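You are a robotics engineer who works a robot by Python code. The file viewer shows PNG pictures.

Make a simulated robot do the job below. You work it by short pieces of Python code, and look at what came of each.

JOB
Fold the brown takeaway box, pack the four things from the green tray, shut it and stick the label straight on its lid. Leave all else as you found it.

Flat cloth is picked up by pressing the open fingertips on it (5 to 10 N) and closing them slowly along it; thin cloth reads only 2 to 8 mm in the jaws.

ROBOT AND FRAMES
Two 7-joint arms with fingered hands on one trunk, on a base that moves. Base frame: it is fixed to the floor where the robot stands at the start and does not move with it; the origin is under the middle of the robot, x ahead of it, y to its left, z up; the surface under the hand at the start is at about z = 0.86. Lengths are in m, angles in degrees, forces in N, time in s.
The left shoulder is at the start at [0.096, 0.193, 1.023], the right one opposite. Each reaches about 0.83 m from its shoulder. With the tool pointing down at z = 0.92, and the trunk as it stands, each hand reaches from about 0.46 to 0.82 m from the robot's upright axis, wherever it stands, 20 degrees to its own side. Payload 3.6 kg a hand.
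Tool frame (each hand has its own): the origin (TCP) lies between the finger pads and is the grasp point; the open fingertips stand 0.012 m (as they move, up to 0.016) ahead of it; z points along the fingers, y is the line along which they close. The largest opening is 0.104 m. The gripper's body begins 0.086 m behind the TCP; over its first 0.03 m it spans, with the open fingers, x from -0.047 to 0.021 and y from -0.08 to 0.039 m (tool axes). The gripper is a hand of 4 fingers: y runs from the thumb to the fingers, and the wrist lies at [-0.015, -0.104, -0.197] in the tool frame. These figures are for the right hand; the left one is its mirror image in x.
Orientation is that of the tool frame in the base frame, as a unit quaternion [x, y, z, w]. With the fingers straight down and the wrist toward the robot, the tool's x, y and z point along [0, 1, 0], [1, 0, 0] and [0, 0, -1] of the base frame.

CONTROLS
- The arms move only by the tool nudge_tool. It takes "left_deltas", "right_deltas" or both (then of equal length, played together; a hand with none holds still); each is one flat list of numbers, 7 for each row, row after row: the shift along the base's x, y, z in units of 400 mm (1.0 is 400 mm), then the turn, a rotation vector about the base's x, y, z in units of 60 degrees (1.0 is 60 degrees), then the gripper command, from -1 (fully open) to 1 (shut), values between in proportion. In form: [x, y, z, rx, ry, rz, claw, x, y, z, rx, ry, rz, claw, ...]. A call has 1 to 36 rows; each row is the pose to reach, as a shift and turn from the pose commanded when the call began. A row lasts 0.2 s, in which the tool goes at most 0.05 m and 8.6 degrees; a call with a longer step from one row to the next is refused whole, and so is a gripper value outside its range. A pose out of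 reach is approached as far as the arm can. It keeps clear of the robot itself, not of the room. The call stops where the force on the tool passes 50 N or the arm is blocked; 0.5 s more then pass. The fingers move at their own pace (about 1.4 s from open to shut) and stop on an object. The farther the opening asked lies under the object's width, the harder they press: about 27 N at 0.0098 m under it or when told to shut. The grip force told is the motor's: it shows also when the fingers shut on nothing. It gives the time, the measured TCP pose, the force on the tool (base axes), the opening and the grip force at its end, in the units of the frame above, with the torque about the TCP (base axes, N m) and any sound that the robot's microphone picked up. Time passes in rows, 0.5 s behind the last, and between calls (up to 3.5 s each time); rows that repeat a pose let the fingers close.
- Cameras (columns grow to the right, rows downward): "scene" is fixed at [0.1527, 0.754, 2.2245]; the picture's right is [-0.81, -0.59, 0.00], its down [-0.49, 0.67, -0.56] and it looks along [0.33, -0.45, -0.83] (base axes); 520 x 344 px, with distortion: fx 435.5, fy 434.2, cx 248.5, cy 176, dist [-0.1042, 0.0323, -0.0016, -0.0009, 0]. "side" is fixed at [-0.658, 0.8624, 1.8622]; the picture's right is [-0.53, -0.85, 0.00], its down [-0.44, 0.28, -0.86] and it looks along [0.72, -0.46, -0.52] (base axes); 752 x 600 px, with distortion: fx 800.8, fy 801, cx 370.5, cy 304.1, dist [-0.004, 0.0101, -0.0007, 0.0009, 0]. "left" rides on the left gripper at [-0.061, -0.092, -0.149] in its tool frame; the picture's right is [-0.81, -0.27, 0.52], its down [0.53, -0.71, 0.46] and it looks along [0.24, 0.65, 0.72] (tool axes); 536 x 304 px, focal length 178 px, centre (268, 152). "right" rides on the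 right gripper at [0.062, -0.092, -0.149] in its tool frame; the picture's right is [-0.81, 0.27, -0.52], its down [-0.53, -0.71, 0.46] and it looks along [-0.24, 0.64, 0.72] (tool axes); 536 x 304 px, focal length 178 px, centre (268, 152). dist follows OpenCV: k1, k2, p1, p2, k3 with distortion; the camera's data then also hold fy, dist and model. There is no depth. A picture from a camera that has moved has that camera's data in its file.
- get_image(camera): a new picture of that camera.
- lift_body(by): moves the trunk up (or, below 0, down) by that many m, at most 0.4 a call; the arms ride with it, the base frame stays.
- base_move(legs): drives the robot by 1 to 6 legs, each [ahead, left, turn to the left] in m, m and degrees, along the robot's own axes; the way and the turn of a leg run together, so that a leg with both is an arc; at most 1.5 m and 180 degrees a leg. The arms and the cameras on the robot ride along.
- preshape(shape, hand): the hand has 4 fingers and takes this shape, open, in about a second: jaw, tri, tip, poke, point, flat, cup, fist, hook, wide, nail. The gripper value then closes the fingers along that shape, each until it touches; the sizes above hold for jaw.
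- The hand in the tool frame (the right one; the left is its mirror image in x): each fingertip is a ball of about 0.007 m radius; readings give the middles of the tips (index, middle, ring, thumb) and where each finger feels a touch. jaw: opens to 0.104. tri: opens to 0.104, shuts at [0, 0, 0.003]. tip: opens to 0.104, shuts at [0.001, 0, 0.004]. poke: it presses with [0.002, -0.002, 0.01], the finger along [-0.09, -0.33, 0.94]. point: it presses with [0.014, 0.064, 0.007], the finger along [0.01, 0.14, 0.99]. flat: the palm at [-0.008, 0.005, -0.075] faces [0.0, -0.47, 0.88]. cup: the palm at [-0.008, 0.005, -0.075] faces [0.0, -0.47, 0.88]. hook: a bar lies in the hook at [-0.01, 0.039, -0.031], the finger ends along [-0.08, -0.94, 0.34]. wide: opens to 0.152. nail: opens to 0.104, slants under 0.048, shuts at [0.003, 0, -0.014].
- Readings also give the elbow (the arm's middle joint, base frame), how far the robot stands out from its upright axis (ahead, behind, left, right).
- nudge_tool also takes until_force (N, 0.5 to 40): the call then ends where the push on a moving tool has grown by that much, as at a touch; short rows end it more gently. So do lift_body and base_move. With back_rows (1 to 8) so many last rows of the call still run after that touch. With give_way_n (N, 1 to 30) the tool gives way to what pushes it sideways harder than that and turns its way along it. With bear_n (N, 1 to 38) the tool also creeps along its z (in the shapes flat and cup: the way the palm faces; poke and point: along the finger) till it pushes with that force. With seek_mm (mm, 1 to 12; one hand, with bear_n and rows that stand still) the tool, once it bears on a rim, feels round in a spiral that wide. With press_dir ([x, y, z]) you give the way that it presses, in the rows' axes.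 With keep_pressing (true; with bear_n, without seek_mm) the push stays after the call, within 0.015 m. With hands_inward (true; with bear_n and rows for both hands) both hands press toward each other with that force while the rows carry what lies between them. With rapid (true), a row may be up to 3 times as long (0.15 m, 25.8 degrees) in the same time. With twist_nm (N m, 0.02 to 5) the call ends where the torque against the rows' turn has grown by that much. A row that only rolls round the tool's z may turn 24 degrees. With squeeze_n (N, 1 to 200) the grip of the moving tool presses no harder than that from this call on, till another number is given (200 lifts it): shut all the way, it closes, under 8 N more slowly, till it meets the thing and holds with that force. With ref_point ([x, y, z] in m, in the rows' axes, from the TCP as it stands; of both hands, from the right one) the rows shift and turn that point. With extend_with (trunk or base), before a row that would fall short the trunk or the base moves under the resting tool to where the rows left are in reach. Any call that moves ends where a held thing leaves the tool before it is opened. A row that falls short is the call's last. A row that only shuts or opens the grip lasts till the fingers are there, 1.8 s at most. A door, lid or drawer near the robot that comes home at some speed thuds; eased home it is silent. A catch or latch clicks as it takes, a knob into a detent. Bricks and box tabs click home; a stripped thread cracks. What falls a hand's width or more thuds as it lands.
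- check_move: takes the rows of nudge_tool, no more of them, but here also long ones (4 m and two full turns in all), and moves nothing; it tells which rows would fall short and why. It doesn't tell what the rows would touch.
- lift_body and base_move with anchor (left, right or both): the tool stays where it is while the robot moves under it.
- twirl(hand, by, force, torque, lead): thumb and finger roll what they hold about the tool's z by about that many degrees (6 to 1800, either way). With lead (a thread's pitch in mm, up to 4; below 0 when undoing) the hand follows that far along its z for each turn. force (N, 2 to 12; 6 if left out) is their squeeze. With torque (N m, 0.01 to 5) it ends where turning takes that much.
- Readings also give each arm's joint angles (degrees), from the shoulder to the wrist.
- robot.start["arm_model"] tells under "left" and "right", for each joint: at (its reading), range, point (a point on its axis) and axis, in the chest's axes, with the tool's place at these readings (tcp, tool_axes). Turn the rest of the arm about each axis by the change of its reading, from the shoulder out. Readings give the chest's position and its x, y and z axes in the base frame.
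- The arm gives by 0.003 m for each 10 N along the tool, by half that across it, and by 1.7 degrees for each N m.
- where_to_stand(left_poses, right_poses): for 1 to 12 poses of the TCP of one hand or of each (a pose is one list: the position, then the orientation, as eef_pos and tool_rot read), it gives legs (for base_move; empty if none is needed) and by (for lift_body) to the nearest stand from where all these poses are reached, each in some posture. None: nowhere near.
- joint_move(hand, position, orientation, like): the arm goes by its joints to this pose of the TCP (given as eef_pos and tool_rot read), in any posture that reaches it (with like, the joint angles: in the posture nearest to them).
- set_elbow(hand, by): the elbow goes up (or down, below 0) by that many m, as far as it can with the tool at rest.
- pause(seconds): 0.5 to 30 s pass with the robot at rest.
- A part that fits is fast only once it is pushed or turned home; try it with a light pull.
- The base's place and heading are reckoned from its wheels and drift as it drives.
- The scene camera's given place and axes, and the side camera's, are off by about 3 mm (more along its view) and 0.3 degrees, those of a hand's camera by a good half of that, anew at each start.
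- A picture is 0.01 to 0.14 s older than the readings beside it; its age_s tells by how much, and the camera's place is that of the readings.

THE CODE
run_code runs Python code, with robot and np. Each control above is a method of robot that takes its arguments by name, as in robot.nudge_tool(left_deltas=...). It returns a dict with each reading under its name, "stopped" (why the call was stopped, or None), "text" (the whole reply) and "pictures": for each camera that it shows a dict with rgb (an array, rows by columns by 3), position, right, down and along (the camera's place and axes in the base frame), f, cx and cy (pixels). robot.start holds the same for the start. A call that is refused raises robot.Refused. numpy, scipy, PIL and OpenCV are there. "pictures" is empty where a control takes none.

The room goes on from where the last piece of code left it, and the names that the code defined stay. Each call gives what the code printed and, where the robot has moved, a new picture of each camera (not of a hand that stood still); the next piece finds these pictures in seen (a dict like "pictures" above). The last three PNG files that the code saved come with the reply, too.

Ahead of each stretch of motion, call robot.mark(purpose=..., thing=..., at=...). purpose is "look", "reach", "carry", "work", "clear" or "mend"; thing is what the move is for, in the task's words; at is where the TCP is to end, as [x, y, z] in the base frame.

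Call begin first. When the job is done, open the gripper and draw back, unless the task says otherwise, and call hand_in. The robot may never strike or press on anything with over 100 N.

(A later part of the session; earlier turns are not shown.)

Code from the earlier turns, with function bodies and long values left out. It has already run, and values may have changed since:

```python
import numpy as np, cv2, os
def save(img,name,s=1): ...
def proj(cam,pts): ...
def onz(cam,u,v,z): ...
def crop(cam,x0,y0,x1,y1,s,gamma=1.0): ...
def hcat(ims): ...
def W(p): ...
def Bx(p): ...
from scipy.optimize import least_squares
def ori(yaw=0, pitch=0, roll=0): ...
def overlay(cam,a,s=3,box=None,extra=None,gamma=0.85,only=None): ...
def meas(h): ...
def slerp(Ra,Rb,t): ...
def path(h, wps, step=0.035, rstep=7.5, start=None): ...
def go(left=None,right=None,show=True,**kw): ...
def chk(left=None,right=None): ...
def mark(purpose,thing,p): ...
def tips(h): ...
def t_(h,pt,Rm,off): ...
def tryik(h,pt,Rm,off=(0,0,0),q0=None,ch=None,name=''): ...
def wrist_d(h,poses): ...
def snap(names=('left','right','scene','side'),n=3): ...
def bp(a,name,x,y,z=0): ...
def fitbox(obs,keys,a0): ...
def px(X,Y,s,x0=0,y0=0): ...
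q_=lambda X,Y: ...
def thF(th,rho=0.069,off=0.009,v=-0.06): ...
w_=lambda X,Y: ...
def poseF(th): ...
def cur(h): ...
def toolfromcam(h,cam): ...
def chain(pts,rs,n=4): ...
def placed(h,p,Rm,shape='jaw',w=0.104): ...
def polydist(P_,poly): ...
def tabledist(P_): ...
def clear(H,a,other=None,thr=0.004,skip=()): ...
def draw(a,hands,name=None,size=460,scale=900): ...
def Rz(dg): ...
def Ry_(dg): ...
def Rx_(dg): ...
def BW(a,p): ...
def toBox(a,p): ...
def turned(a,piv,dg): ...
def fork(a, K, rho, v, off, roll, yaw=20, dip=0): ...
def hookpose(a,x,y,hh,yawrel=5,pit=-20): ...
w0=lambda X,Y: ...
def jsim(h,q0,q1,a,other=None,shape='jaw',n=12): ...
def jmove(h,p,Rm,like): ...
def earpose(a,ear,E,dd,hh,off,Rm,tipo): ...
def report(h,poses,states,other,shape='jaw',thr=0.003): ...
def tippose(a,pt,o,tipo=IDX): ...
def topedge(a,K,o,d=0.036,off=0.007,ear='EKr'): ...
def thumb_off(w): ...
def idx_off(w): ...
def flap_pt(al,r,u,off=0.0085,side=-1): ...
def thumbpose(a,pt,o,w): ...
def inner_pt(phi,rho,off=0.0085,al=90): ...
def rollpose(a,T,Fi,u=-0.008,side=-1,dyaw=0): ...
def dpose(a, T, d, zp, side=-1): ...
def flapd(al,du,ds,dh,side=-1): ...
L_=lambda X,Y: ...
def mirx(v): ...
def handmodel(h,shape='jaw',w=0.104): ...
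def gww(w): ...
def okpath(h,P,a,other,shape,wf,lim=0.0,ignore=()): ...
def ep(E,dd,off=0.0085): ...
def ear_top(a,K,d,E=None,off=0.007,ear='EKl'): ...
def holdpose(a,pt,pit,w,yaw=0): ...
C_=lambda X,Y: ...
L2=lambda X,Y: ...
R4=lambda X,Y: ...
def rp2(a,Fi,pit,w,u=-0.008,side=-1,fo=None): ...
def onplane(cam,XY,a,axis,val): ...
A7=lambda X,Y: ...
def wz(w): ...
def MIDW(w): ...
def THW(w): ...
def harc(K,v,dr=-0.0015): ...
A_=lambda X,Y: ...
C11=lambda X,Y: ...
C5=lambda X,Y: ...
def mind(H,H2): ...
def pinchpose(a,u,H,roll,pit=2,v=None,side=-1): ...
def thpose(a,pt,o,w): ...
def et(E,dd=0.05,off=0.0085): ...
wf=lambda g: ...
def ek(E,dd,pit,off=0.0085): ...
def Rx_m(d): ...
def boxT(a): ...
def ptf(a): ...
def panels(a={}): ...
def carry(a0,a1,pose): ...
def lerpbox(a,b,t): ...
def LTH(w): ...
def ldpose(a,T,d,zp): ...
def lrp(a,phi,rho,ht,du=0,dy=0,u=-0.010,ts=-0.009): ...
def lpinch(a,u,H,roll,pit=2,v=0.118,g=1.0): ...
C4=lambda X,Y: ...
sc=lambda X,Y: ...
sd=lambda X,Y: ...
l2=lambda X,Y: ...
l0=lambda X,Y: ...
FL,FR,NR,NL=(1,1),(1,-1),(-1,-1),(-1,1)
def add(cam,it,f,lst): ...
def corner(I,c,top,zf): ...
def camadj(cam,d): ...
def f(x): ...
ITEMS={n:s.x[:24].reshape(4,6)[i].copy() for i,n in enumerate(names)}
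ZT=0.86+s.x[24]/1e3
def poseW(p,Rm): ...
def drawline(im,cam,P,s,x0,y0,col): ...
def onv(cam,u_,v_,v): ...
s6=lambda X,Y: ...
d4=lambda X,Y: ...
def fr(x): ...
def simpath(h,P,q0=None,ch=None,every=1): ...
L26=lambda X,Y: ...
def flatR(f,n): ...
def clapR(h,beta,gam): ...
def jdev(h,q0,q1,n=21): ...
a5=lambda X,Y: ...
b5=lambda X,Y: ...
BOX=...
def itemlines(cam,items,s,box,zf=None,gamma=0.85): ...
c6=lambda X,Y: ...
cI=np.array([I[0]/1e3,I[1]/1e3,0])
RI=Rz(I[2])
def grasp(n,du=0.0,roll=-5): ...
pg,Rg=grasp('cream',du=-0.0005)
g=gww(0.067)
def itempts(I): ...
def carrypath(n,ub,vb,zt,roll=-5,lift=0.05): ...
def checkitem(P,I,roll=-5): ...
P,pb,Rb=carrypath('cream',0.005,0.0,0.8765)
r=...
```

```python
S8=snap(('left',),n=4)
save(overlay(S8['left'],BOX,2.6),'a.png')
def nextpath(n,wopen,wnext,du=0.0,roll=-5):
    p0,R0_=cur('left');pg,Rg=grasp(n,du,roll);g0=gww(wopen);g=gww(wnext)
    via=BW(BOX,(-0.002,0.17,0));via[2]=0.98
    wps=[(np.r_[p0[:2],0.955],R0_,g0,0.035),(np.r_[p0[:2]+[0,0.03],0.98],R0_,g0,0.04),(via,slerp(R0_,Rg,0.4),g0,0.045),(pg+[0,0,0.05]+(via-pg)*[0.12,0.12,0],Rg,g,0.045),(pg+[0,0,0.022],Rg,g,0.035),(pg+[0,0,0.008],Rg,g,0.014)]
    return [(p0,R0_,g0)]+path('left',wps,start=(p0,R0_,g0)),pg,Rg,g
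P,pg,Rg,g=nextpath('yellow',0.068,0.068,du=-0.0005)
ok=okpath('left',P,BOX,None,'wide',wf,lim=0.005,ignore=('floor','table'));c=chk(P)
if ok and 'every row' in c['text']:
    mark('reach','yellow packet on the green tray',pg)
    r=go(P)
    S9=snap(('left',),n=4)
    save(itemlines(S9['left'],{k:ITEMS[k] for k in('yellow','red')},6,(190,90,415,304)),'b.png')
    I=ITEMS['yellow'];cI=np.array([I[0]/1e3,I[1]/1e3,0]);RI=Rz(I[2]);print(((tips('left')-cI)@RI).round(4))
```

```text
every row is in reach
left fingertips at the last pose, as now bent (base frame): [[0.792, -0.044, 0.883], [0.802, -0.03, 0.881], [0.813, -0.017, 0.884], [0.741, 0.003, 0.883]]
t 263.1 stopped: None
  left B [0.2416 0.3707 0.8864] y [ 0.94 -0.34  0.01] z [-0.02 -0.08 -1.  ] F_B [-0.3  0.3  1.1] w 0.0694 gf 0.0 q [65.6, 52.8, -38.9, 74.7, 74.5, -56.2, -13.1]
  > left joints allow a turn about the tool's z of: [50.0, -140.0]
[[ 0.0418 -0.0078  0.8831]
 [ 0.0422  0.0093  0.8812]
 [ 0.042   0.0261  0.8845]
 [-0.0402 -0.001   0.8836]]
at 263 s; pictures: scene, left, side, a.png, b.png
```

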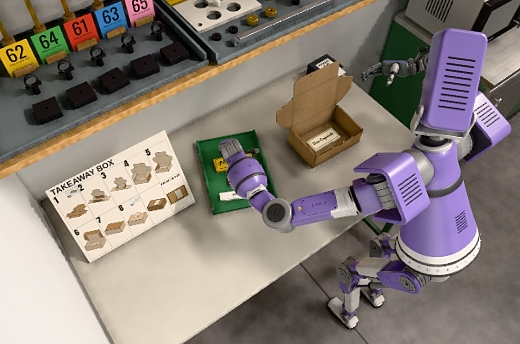

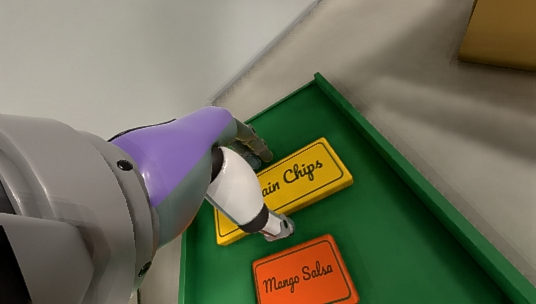

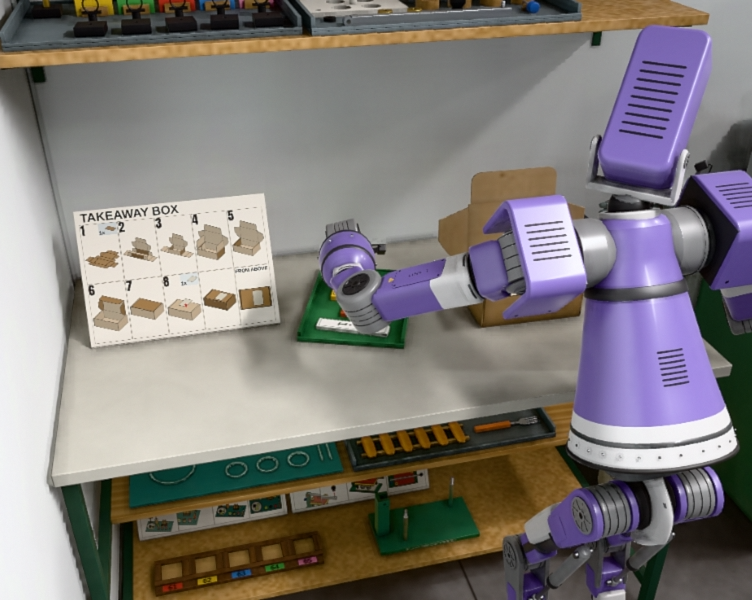

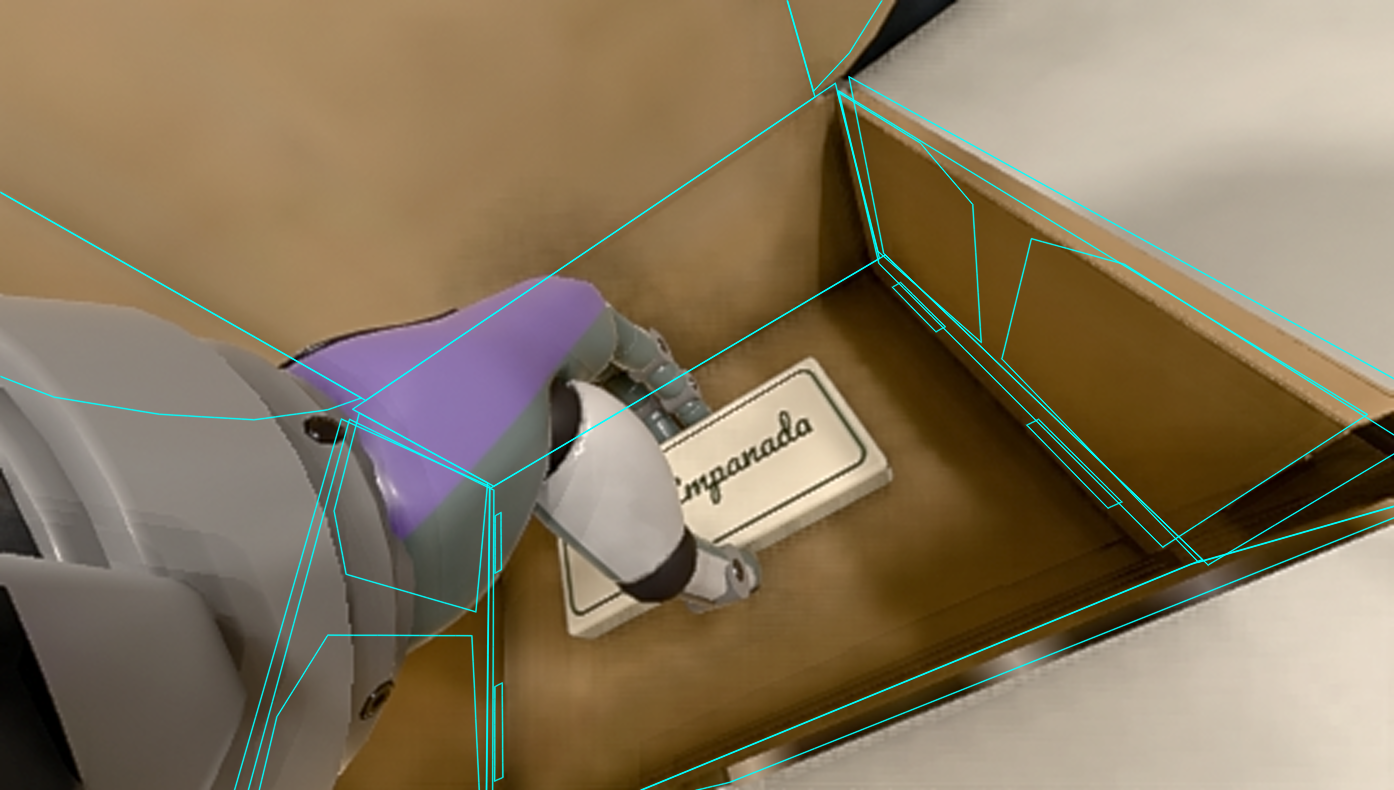

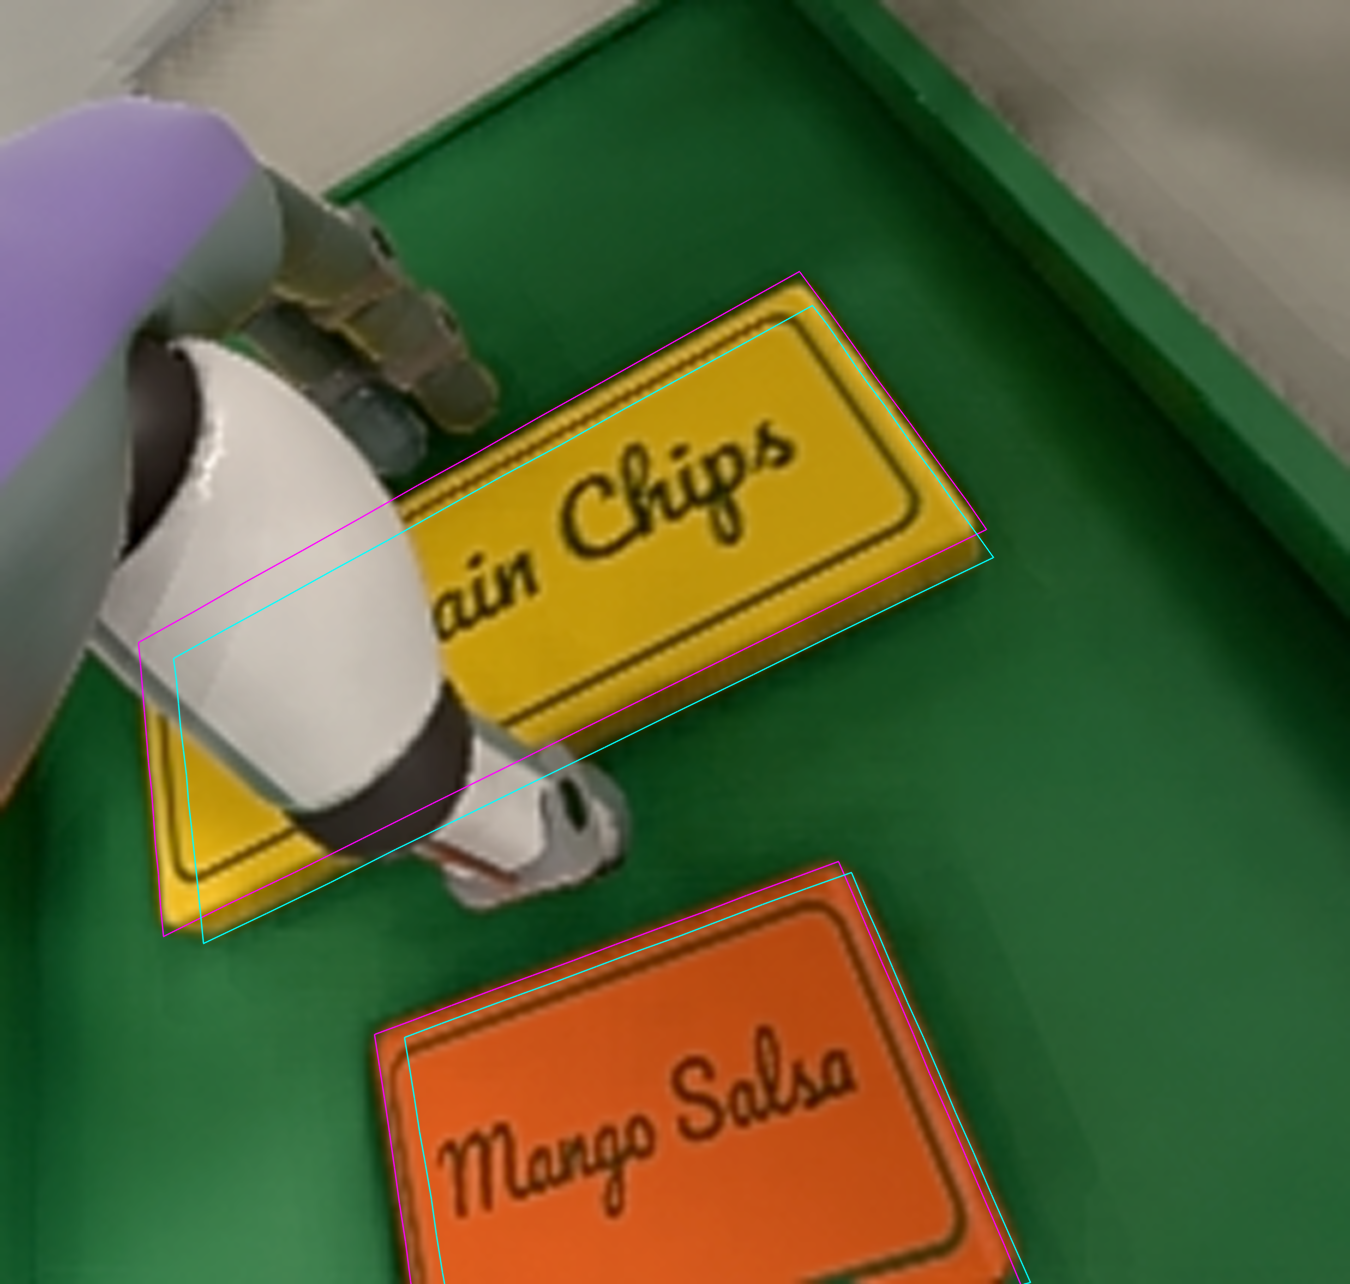

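```python
r=go([(pg+[0,0,0.004-0.003*i],Rg,g) for i in range(4)],until_force=2.5)
zg=meas('left')[0][2]
r=go([(*cur('left'),1.0)],squeeze_n=8)
print(((tips('left')-cI)@RI).round(4))
zg=meas('left')[0][2];hold=zg-ZT
if 0.048<r['left_grip_width']<0.062:
    P,pb,Rb=carrypath('yellow',0.005,0.002,0.863+0.012+hold)
    if checkitem(P,ITEMS['yellow']) and 'every row' in chk(P)['text']:
        mark('carry','yellow packet into the box',pb)
        r=go(P)
```

```text
t 264.4 stopped: stopped in row 4 (left hand): the force on the tool changed by as much as was asked; the commanded pose now lies on the row's line, as far along as the tool got
  left B [0.2413 0.37   0.8809] y [ 0.94 -0.34  0.01] z [-0.02 -0.08 -1.  ] F_B [-0.3  0.7  1.9] w 0.0699 gf 0.1 q [65.2, 52.4, -38.8, 74.1, 74.3, -55.6, -13.5]
  > left_touch: [-, [0.0147, 0.0417, 0.0122], -, -]
  > left joints allow a turn about the tool's z of: [50.0, -140.0]
  > stopped in row 4 (left hand): the force on the tool changed by as much as was asked; the commanded pose now lies on the row's line, as far along as the tool got
t 265.7 stopped: None
  left B [0.2413 0.3699 0.8806] y [ 0.94 -0.34  0.01] z [-0.02 -0.08 -1.  ] F_B [0.3 0.3 1.6] w 0.0532 gf 3.8 q [65.3, 52.4, -38.9, 74.1, 74.3, -55.6, -13.5]
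  > left_mean force: [0.08, -0.15, 1.27]
  > left_touch: [[-0.006, 0.0247, 0.0051], [0.0158, 0.0309, 0.0124], -, [0.0, -0.0303, 0.0028]]
  > right_mean force: [-0.01, 0.08, 0.05]
  > left joints allow a turn about the tool's z of: [50.0, -140.0]
[[ 0.0327 -0.009   0.8764]
 [ 0.0333  0.0087  0.876 ]
 [ 0.0335  0.025   0.8782]
 [-0.0364 -0.0021  0.8773]]
item []
every row is in reach
left fingertips at the last pose, as now bent (base frame): [[0.579, -0.339, 0.895], [0.586, -0.323, 0.895], [0.593, -0.308, 0.897], [0.517, -0.309, 0.897]]
t 269.7 stopped: None
  left B [0.1268 0.0143 0.9007] y [ 1.   -0.05 -0.  ] z [-0.01 -0.09 -1.  ] F_B [ 0.4 -0.4 -0.8] w 0.0508 gf 7.2 q [68.1, 22.8, -63.7, 113.8, 19.8, -91.1, 67.7]
  > left_touch: [[-0.0064, 0.0263, 0.0034], [0.0113, 0.0249, 0.004], [0.0265, 0.0249, -0.0002], [-0.0014, -0.0305, 0.0035]]
  > left joints allow a turn about the tool's z of: [230.0, -100.0]
at 270 s; pictures: scene, left, side
```

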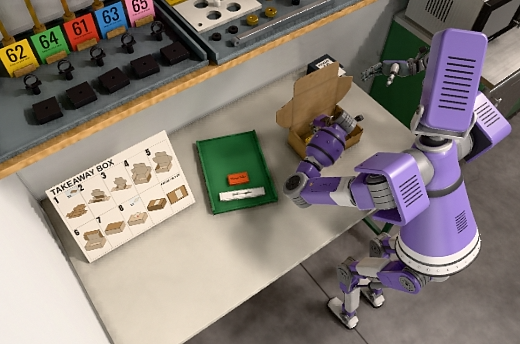

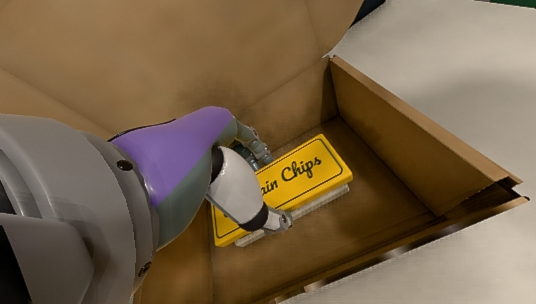

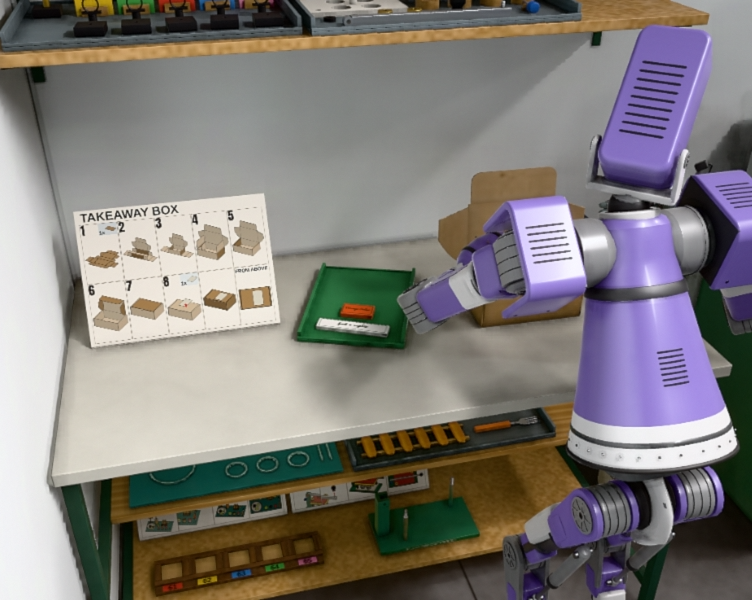

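```python
S10=snap(('left',),n=4)
r=go([(pb+[0,0,0.008-0.004*i],Rb,1) for i in range(4)],until_force=2.0)
zplace=meas('left')[0][2];print(zplace,pb)
P,pg,Rg,g=nextpath('red',0.068,0.057,du=0.0,roll=-2)
ok=okpath('left',P,BOX,None,'wide',wf,lim=0.005,ignore=('floor','table'));c=chk(P)
if ok and 'every row' in c['text'] and zplace<0.893:
    mark('reach','red packet on the green tray',pg)
    r=go(P)
    S9=snap(('left',),n=4)
    save(itemlines(S9['left'],{k:ITEMS[k] for k in('white','red')},6,(190,90,415,304)),'b.png')
    I=ITEMS['red'];cI=np.array([I[0]/1e3,I[1]/1e3,0]);RI=Rz(I[2]);print(((tips('left')-cI)@RI).round(4))
```

```text
t 271.0 stopped: stopped in row 4 (left hand): the force on the tool changed by as much as was asked; the commanded pose now lies on the row's line, as far along as the tool got
  left B [0.1268 0.0151 0.8917] y [ 1.   -0.04 -0.  ] z [-0.01 -0.09 -1.  ] F_B [ 0.3 -0.   0. ] w 0.0508 gf 8.5 q [67.3, 22.6, -64.0, 112.8, 18.8, -90.1, 67.9]
  > left_touch: [[-0.0061, 0.026, 0.0037], [0.0113, 0.0252, 0.0027], [0.027, 0.025, -0.0004], [-0.0004, -0.0297, 0.0031]]
  > left joints allow a turn about the tool's z of: [220.0, -40.0]
  > stopped in row 4 (left hand): the force on the tool changed by as much as was asked; the commanded pose now lies on the row's line, as far along as the tool got
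0.8917 [0.1274 0.0146 0.888 ]
every row is in reach
left fingertips at the last pose, as now bent (base frame): [[0.725, 0.008, 0.882], [0.737, 0.02, 0.883], [0.748, 0.033, 0.885], [0.679, 0.056, 0.883]]
t 275.5 stopped: None
  left B [0.1668 0.3989 0.8844] y [ 0.92 -0.39  0.  ] z [-0.01 -0.03 -1.  ] F_B [ 0.3 -0.7 -0.1] w 0.0566 gf 0.0 q [52.2, 68.1, -36.6, 90.6, 80.9, -48.9, -13.0]
  > left joints allow a turn about the tool's z of: [90.0, -200.0]
[[ 0.0375 -0.0108  0.8804]
 [ 0.038   0.0074  0.8802]
 [ 0.0385  0.0234  0.8835]
 [-0.0335 -0.0041  0.8819]]
at 275 s; pictures: scene, left, side, b.png
```

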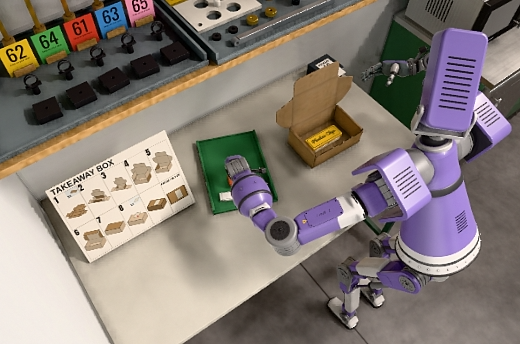

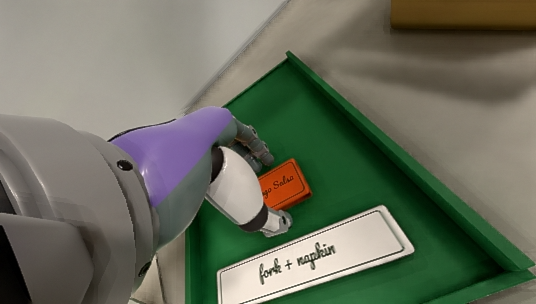

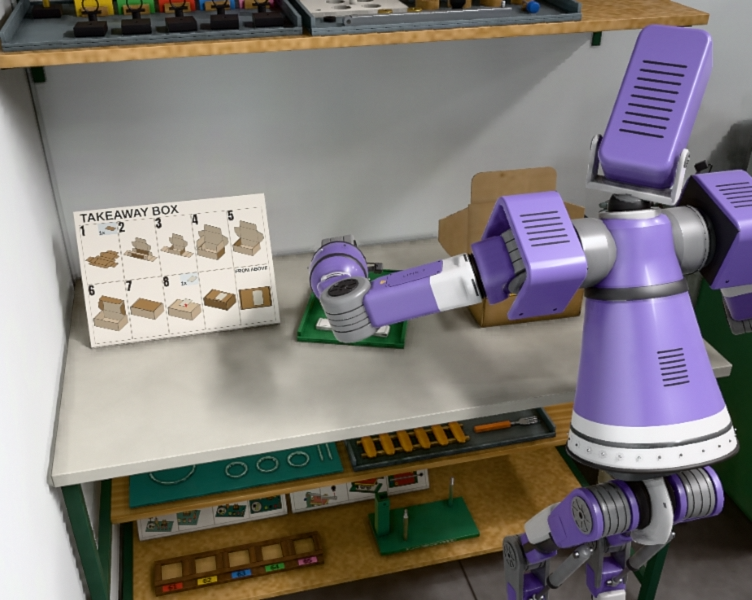

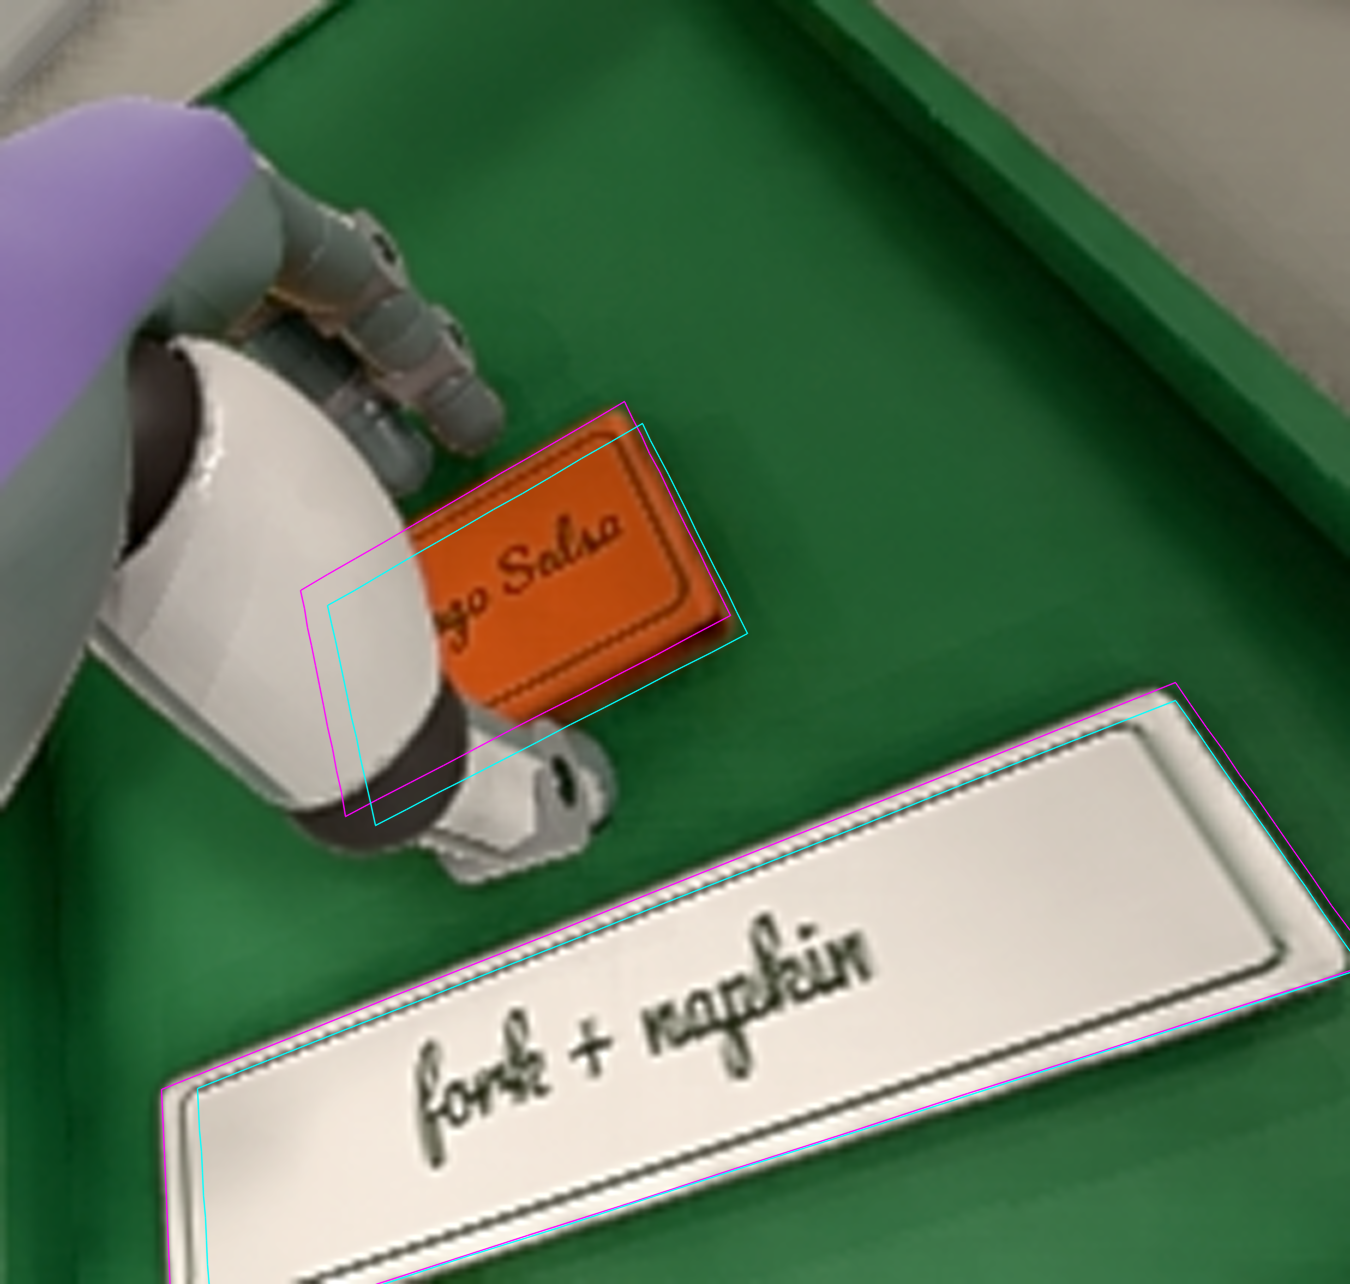

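```python
pg=pg+Rz(ITEMS['red'][2])@np.array([-0.001,0,0])
r=go([(pg+[0,0,0.003-0.002*i],Rg,g) for i in range(4)],until_force=3.0)
r=go([(*cur('left'),1.0)]*2,squeeze_n=8)
print(((tips('left')-cI)@RI).round(4))
zg=meas('left')[0][2];hold=zg-ZT
if 0.036<r['left_grip_width']<0.048:
    P,pb,Rb=carrypath('red',0.005,0.002,0.8775+0.0115+hold,roll=-2)
    if checkitem(P,ITEMS['red'],-2) and 'every row' in chk(P)['text']:
        mark('carry','red packet into the box',pb)
        r=go(P)
```

```text
t 276.9 stopped: stopped in row 4 (left hand): the force on the tool changed by as much as was asked; the commanded pose now lies on the row's line, as far along as the tool got
  left B [0.1637 0.3995 0.8802] y [ 0.92 -0.4   0.  ] z [-0.01 -0.04 -1.  ] F_B [-0.1  0.2  1.9] w 0.0563 gf 0.1 q [51.7, 67.8, -36.6, 90.1, 81.2, -48.3, -14.1]
  > left_touch: [-, [0.0161, 0.0341, 0.0113], -, -]
  > left joints allow a turn about the tool's z of: [90.0, -200.0]
  > stopped in row 4 (left hand): the force on the tool changed by as much as was asked; the commanded pose now lies on the row's line, as far along as the tool got
t 278.5 stopped: None
  left B [0.1649 0.3998 0.8808] y [ 0.92 -0.4   0.  ] z [-0.01 -0.04 -1.  ] F_B [ 0.3 -0.6  2.1] w 0.0395 gf 8.7 q [51.5, 68.0, -36.6, 90.2, 81.4, -48.2, -14.2]
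  > left_mean force: [0.01, -0.23, 2.13]
  > left_touch: [[-0.0059, 0.0214, 0.0044], [0.0134, 0.0227, 0.0075], [0.0283, 0.0201, -0.0001], [0.0004, -0.0248, 0.003]]
  > right_mean force: [-0.13, 0.0, -0.02]
  > left joints allow a turn about the tool's z of: [90.0, -200.0]
[[ 0.026  -0.0103  0.8773]
 [ 0.0255  0.0064  0.8766]
 [ 0.0257  0.0237  0.8798]
 [-0.0302 -0.0044  0.8777]]
item []
every row is in reach
left fingertips at the last pose, as now bent (base frame): [[0.576, -0.337, 0.91], [0.582, -0.321, 0.909], [0.588, -0.305, 0.912], [0.526, -0.312, 0.911]]
t 280.5 stopped: stopped in row 8 (left hand): the held thing left the tool; the commanded pose is now the measured one
  left B [0.1318 0.2454 0.9853] y [ 0.99 -0.16 -0.  ] z [-0.01 -0.03 -1.  ] F_B [ 0.8  0.6 -0.9] w 0.0191 gf 0.0 q [62.5, 60.1, -37.4, 124.5, 51.3, -78.1, 41.3]
  > left joints allow a turn about the tool's z of: [210.0, -120.0]
  > stopped in row 8 (left hand): the held thing left the tool; the commanded pose is now the measured one
at 281 s; pictures: scene, left, side
```

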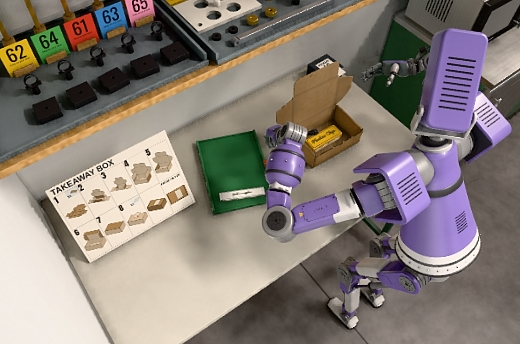

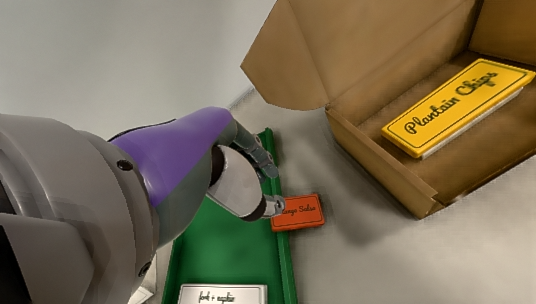

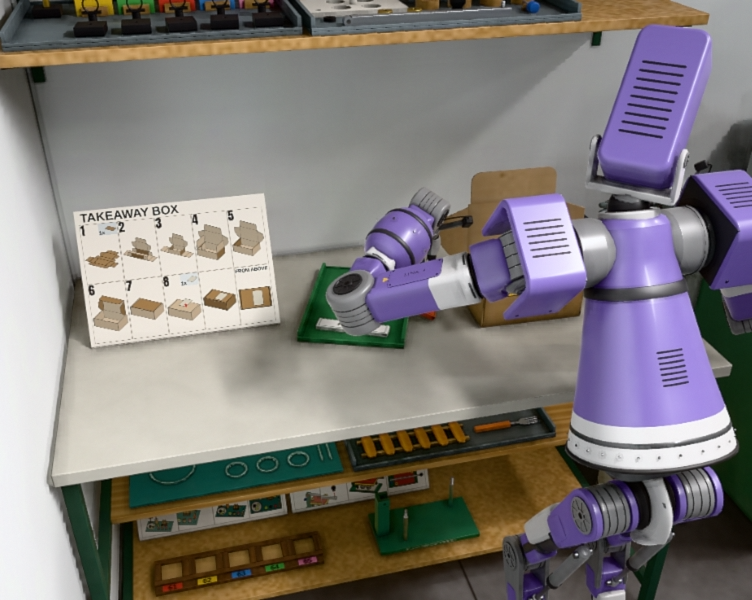

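```python
S11=snap(n=6)
save(crop(S11['left'],240,165,350,255,12),'a.png')
save(hcat([crop(S11['side'],395,295,455,340,12),crop(S11['right'],185,190,235,245,9.8)]),'b.png')
save(crop(S11['right'],0,0,536,304,2.6),'c.png')
```

```text
at 281 s; pictures: a.png, b.png, c.png
```

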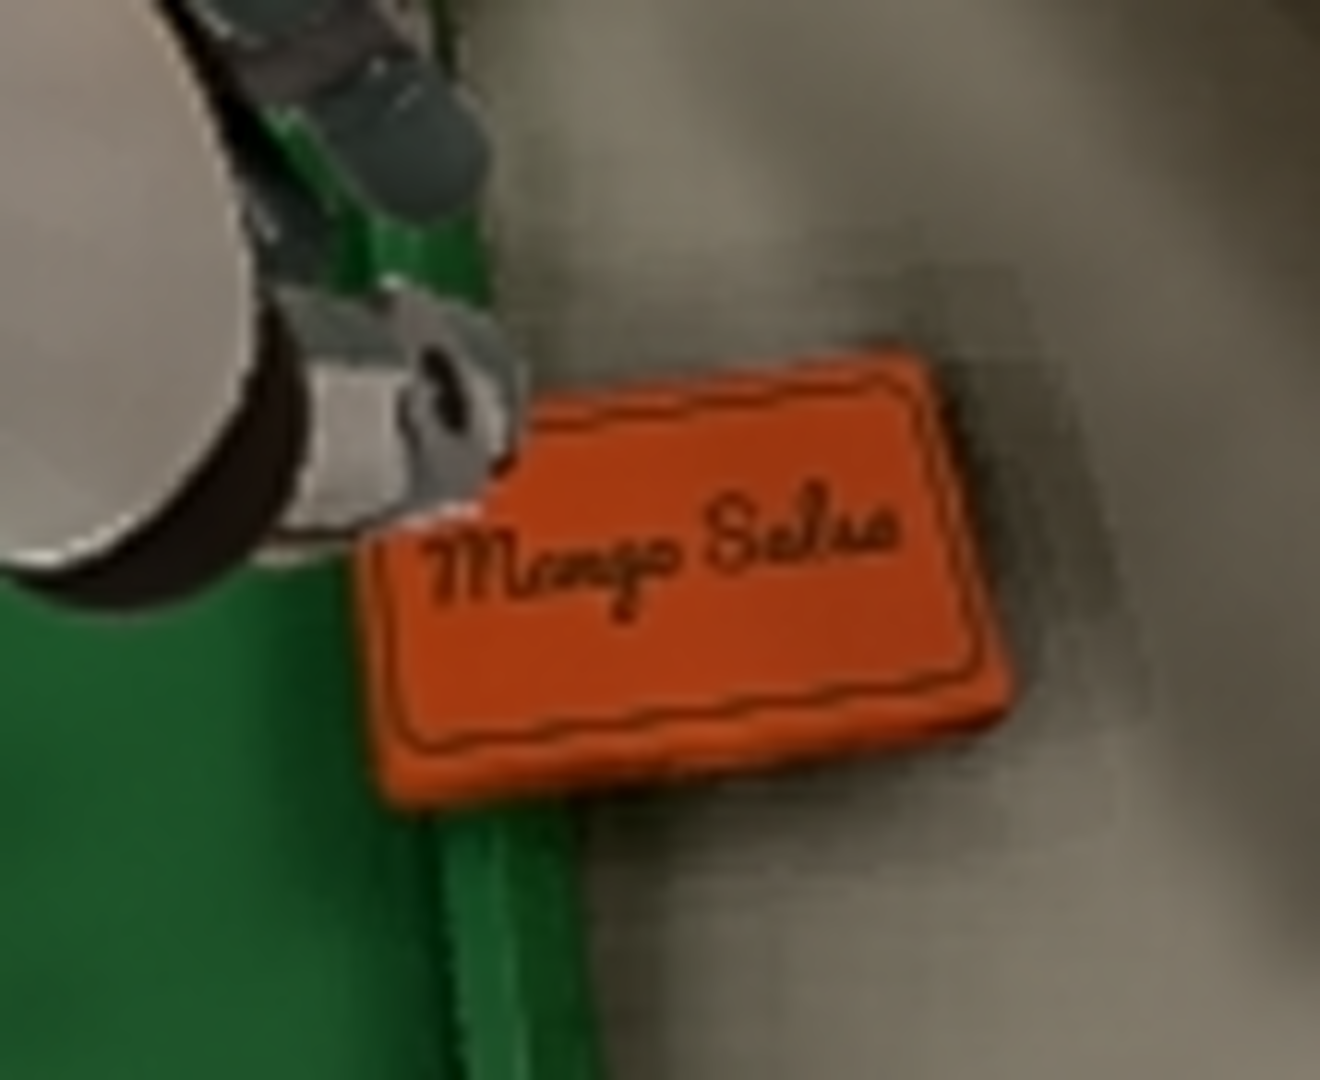

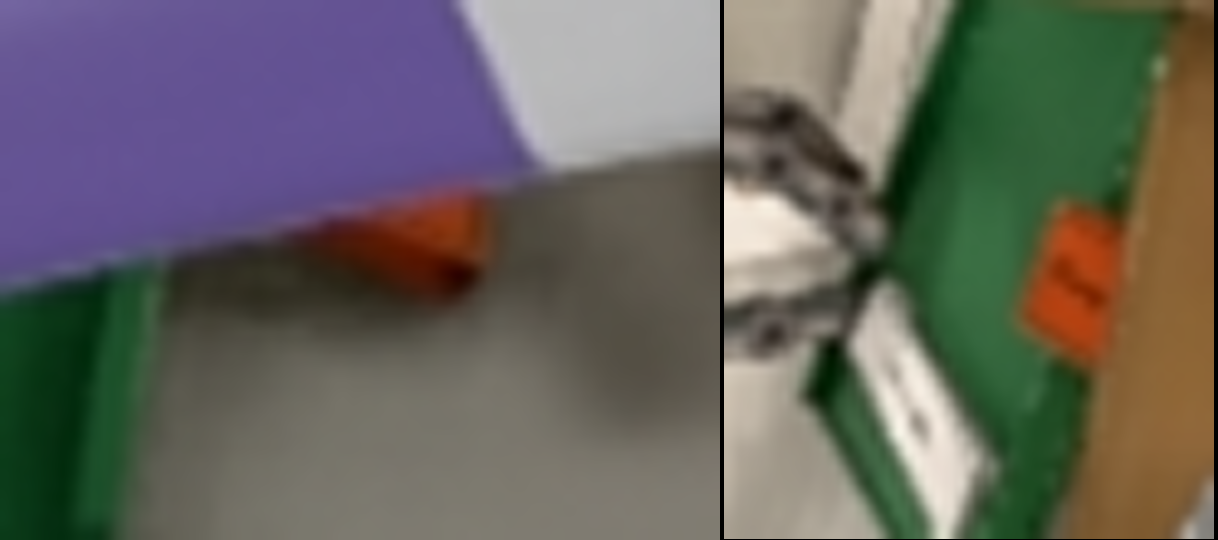

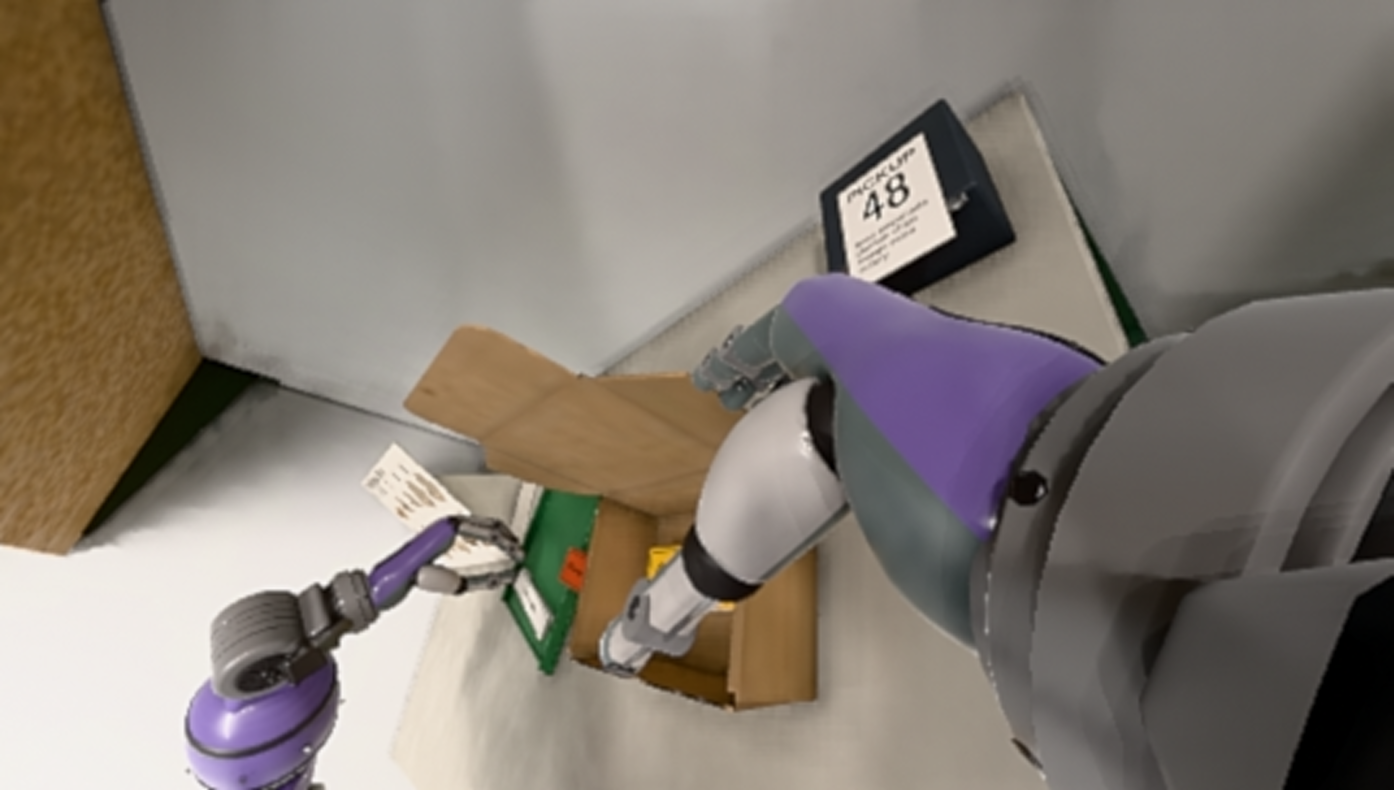

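```python
la=lambda X,Y:px(X,Y,12,240,165);ra=lambda X,Y:px(X-725,Y,9.8,185,190);sa=lambda X,Y:px(X,Y,12,395,295)
def rc(x,c,top):
    u,v,z,yaw,t=x;Rm=Rz(yaw)@Rx_m(t);return np.array([u,v,z])/1e3+Rm@np.array([c[0]*0.0222,c[1]*0.037,(top-0.5)*0.009])
ob=[(S11['left'],FR,1,la(925,343),1),(S11['left'],NR,1,la(1017,690),1),(S11['left'],NL,1,la(383,797),1),(S11['right'],FL,1,ra(1060,198),0.5),(S11['right'],NL,1,ra(1020,325),0.5),(S11['side'],NR,0,sa(445,305),0.5)]
def f(x): return np.r_[np.concatenate([(proj(c,W(rc(x,k,t)))-np.array(p))*w for c,k,t,p,w in ob]),(rc(x,NR,0)[2]-0.860)*700]
s=least_squares(f,[160,260,875,-20,18]);print(s.x.round(1),s.fun.round(1))
RED=s.x.copy();cr=RED[:3]/1e3;Rr=Rz(RED[3])@Rx_m(RED[4])
print('rim',Bx(onz(S11['left'],*la(520,900),0.880)).round(4),((Bx(onz(S11['left'],*la(520,900),0.880))-cr)@Rz(RED[3])).round(4),((Bx(onz(S11['left'],*la(445,900),0.880))-cr)@Rz(RED[3])).round(4))
print([rc(RED,c,0).round(3) for c in (FL,FR,NR,NL)])
```

```text
[137.  260.4 879.7 -19.9  24.3] [-0.9 -0.1  0.2  0.7  0.6 -0.5  0.4  0.2  0.2 -0.1  0.4  0.4  0.3]
rim [0.1148 0.2961 0.88  ] [-0.0331  0.026   0.0003] [-0.0312  0.0359  0.0003]
[array([0.17 , 0.286, 0.891]), array([0.147, 0.223, 0.86 ]), array([0.105, 0.238, 0.86 ]), array([0.128, 0.301, 0.891])]
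at 281 s; pictures: none, as the robot has not moved
```

```python
Rg=Rr@ori(0,0,-5)
pg=cr+Rr@np.array([-0.001,-0.009,0.0042])
LT2=np.array([[-0.006,0.036,0.004],[0.011,0.036,0.004],[0.028,0.036,0.0],[0,-0.036,0.003]])
print(((pg+LT2@Rg.T-cr)@Rr).round(4),(pg+LT2@Rg.T)[:,2])
g=gww(0.058)
P=path('left',[(pg+Rr@np.array([0,0,0.04]),Rg,g,0.025),(pg+Rr@np.array([0,0,0.012]),Rg,g,0.015)])
ok=okpath('left',P+[(pg,Rg,g)],BOX,None,'wide',wf,lim=0.012,ignore=('table',));c=chk(P)
if ok and 'every row' in c['text']:
    mark('mend','red packet',pg)
    r=go(P)
    r=go([(pg+Rr@np.array([0,0,0.006]),Rg,g),(pg,Rg,g)],until_force=2.5)
    print(((tips('left')-cr)@Rr).round(4))
    S12=snap(('left',),n=4)
    im=crop(S12['left'],200,110,380,280,7,0.85).copy()
    for t,col in ((1,(255,0,255)),(0,(0,255,255))): drawline(im,S12['left'],np.array([rc(RED,c,t) for c in (FL,FR,NR,NL,FL)]),7,200,110,col)
    save(im,'a.png')
```

```text
[[ 0.035  -0.0153  0.0007]
 [ 0.035   0.0016 -0.0007]
 [ 0.035   0.0189  0.0018]
 [-0.037  -0.0093  0.0012]] [0.8741 0.8797 0.8891 0.877 ]
every row is in reach
left fingertips at the last pose, as now bent (base frame): [[0.63, -0.111, 0.885], [0.641, -0.099, 0.891], [0.652, -0.089, 0.9], [0.619, -0.095, 0.888]]
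t 282.7 stopped: None
  left B [0.1306 0.2458 0.8906] y [ 0.94 -0.34 -0.  ] z [ 0.11  0.31 -0.94] F_B [ 0.3 -0.3 -0.9] w 0.057 gf 0.0 q [57.0, 54.5, -51.9, 123.3, 23.5, -76.0, 32.5]
  > left joints allow a turn about the tool's z of: [220.0, -130.0]
t 283.6 stopped: None
  left B [0.1324 0.2497 0.88  ] y [ 0.94 -0.34 -0.  ] z [ 0.11  0.31 -0.94] F_B [-0.8  0.1 -0.7] w 0.0572 gf 0.1 q [55.9, 54.8, -52.0, 121.8, 22.8, -73.7, 32.4]
  > left joints allow a turn about the tool's z of: [220.0, -140.0]
[[ 0.0353 -0.0171  0.0007]
 [ 0.0356 -0.0002 -0.0001]
 [ 0.0349  0.0174  0.0026]
 [-0.0378 -0.0108  0.0017]]
at 284 s; pictures: scene, left, side, a.png
```

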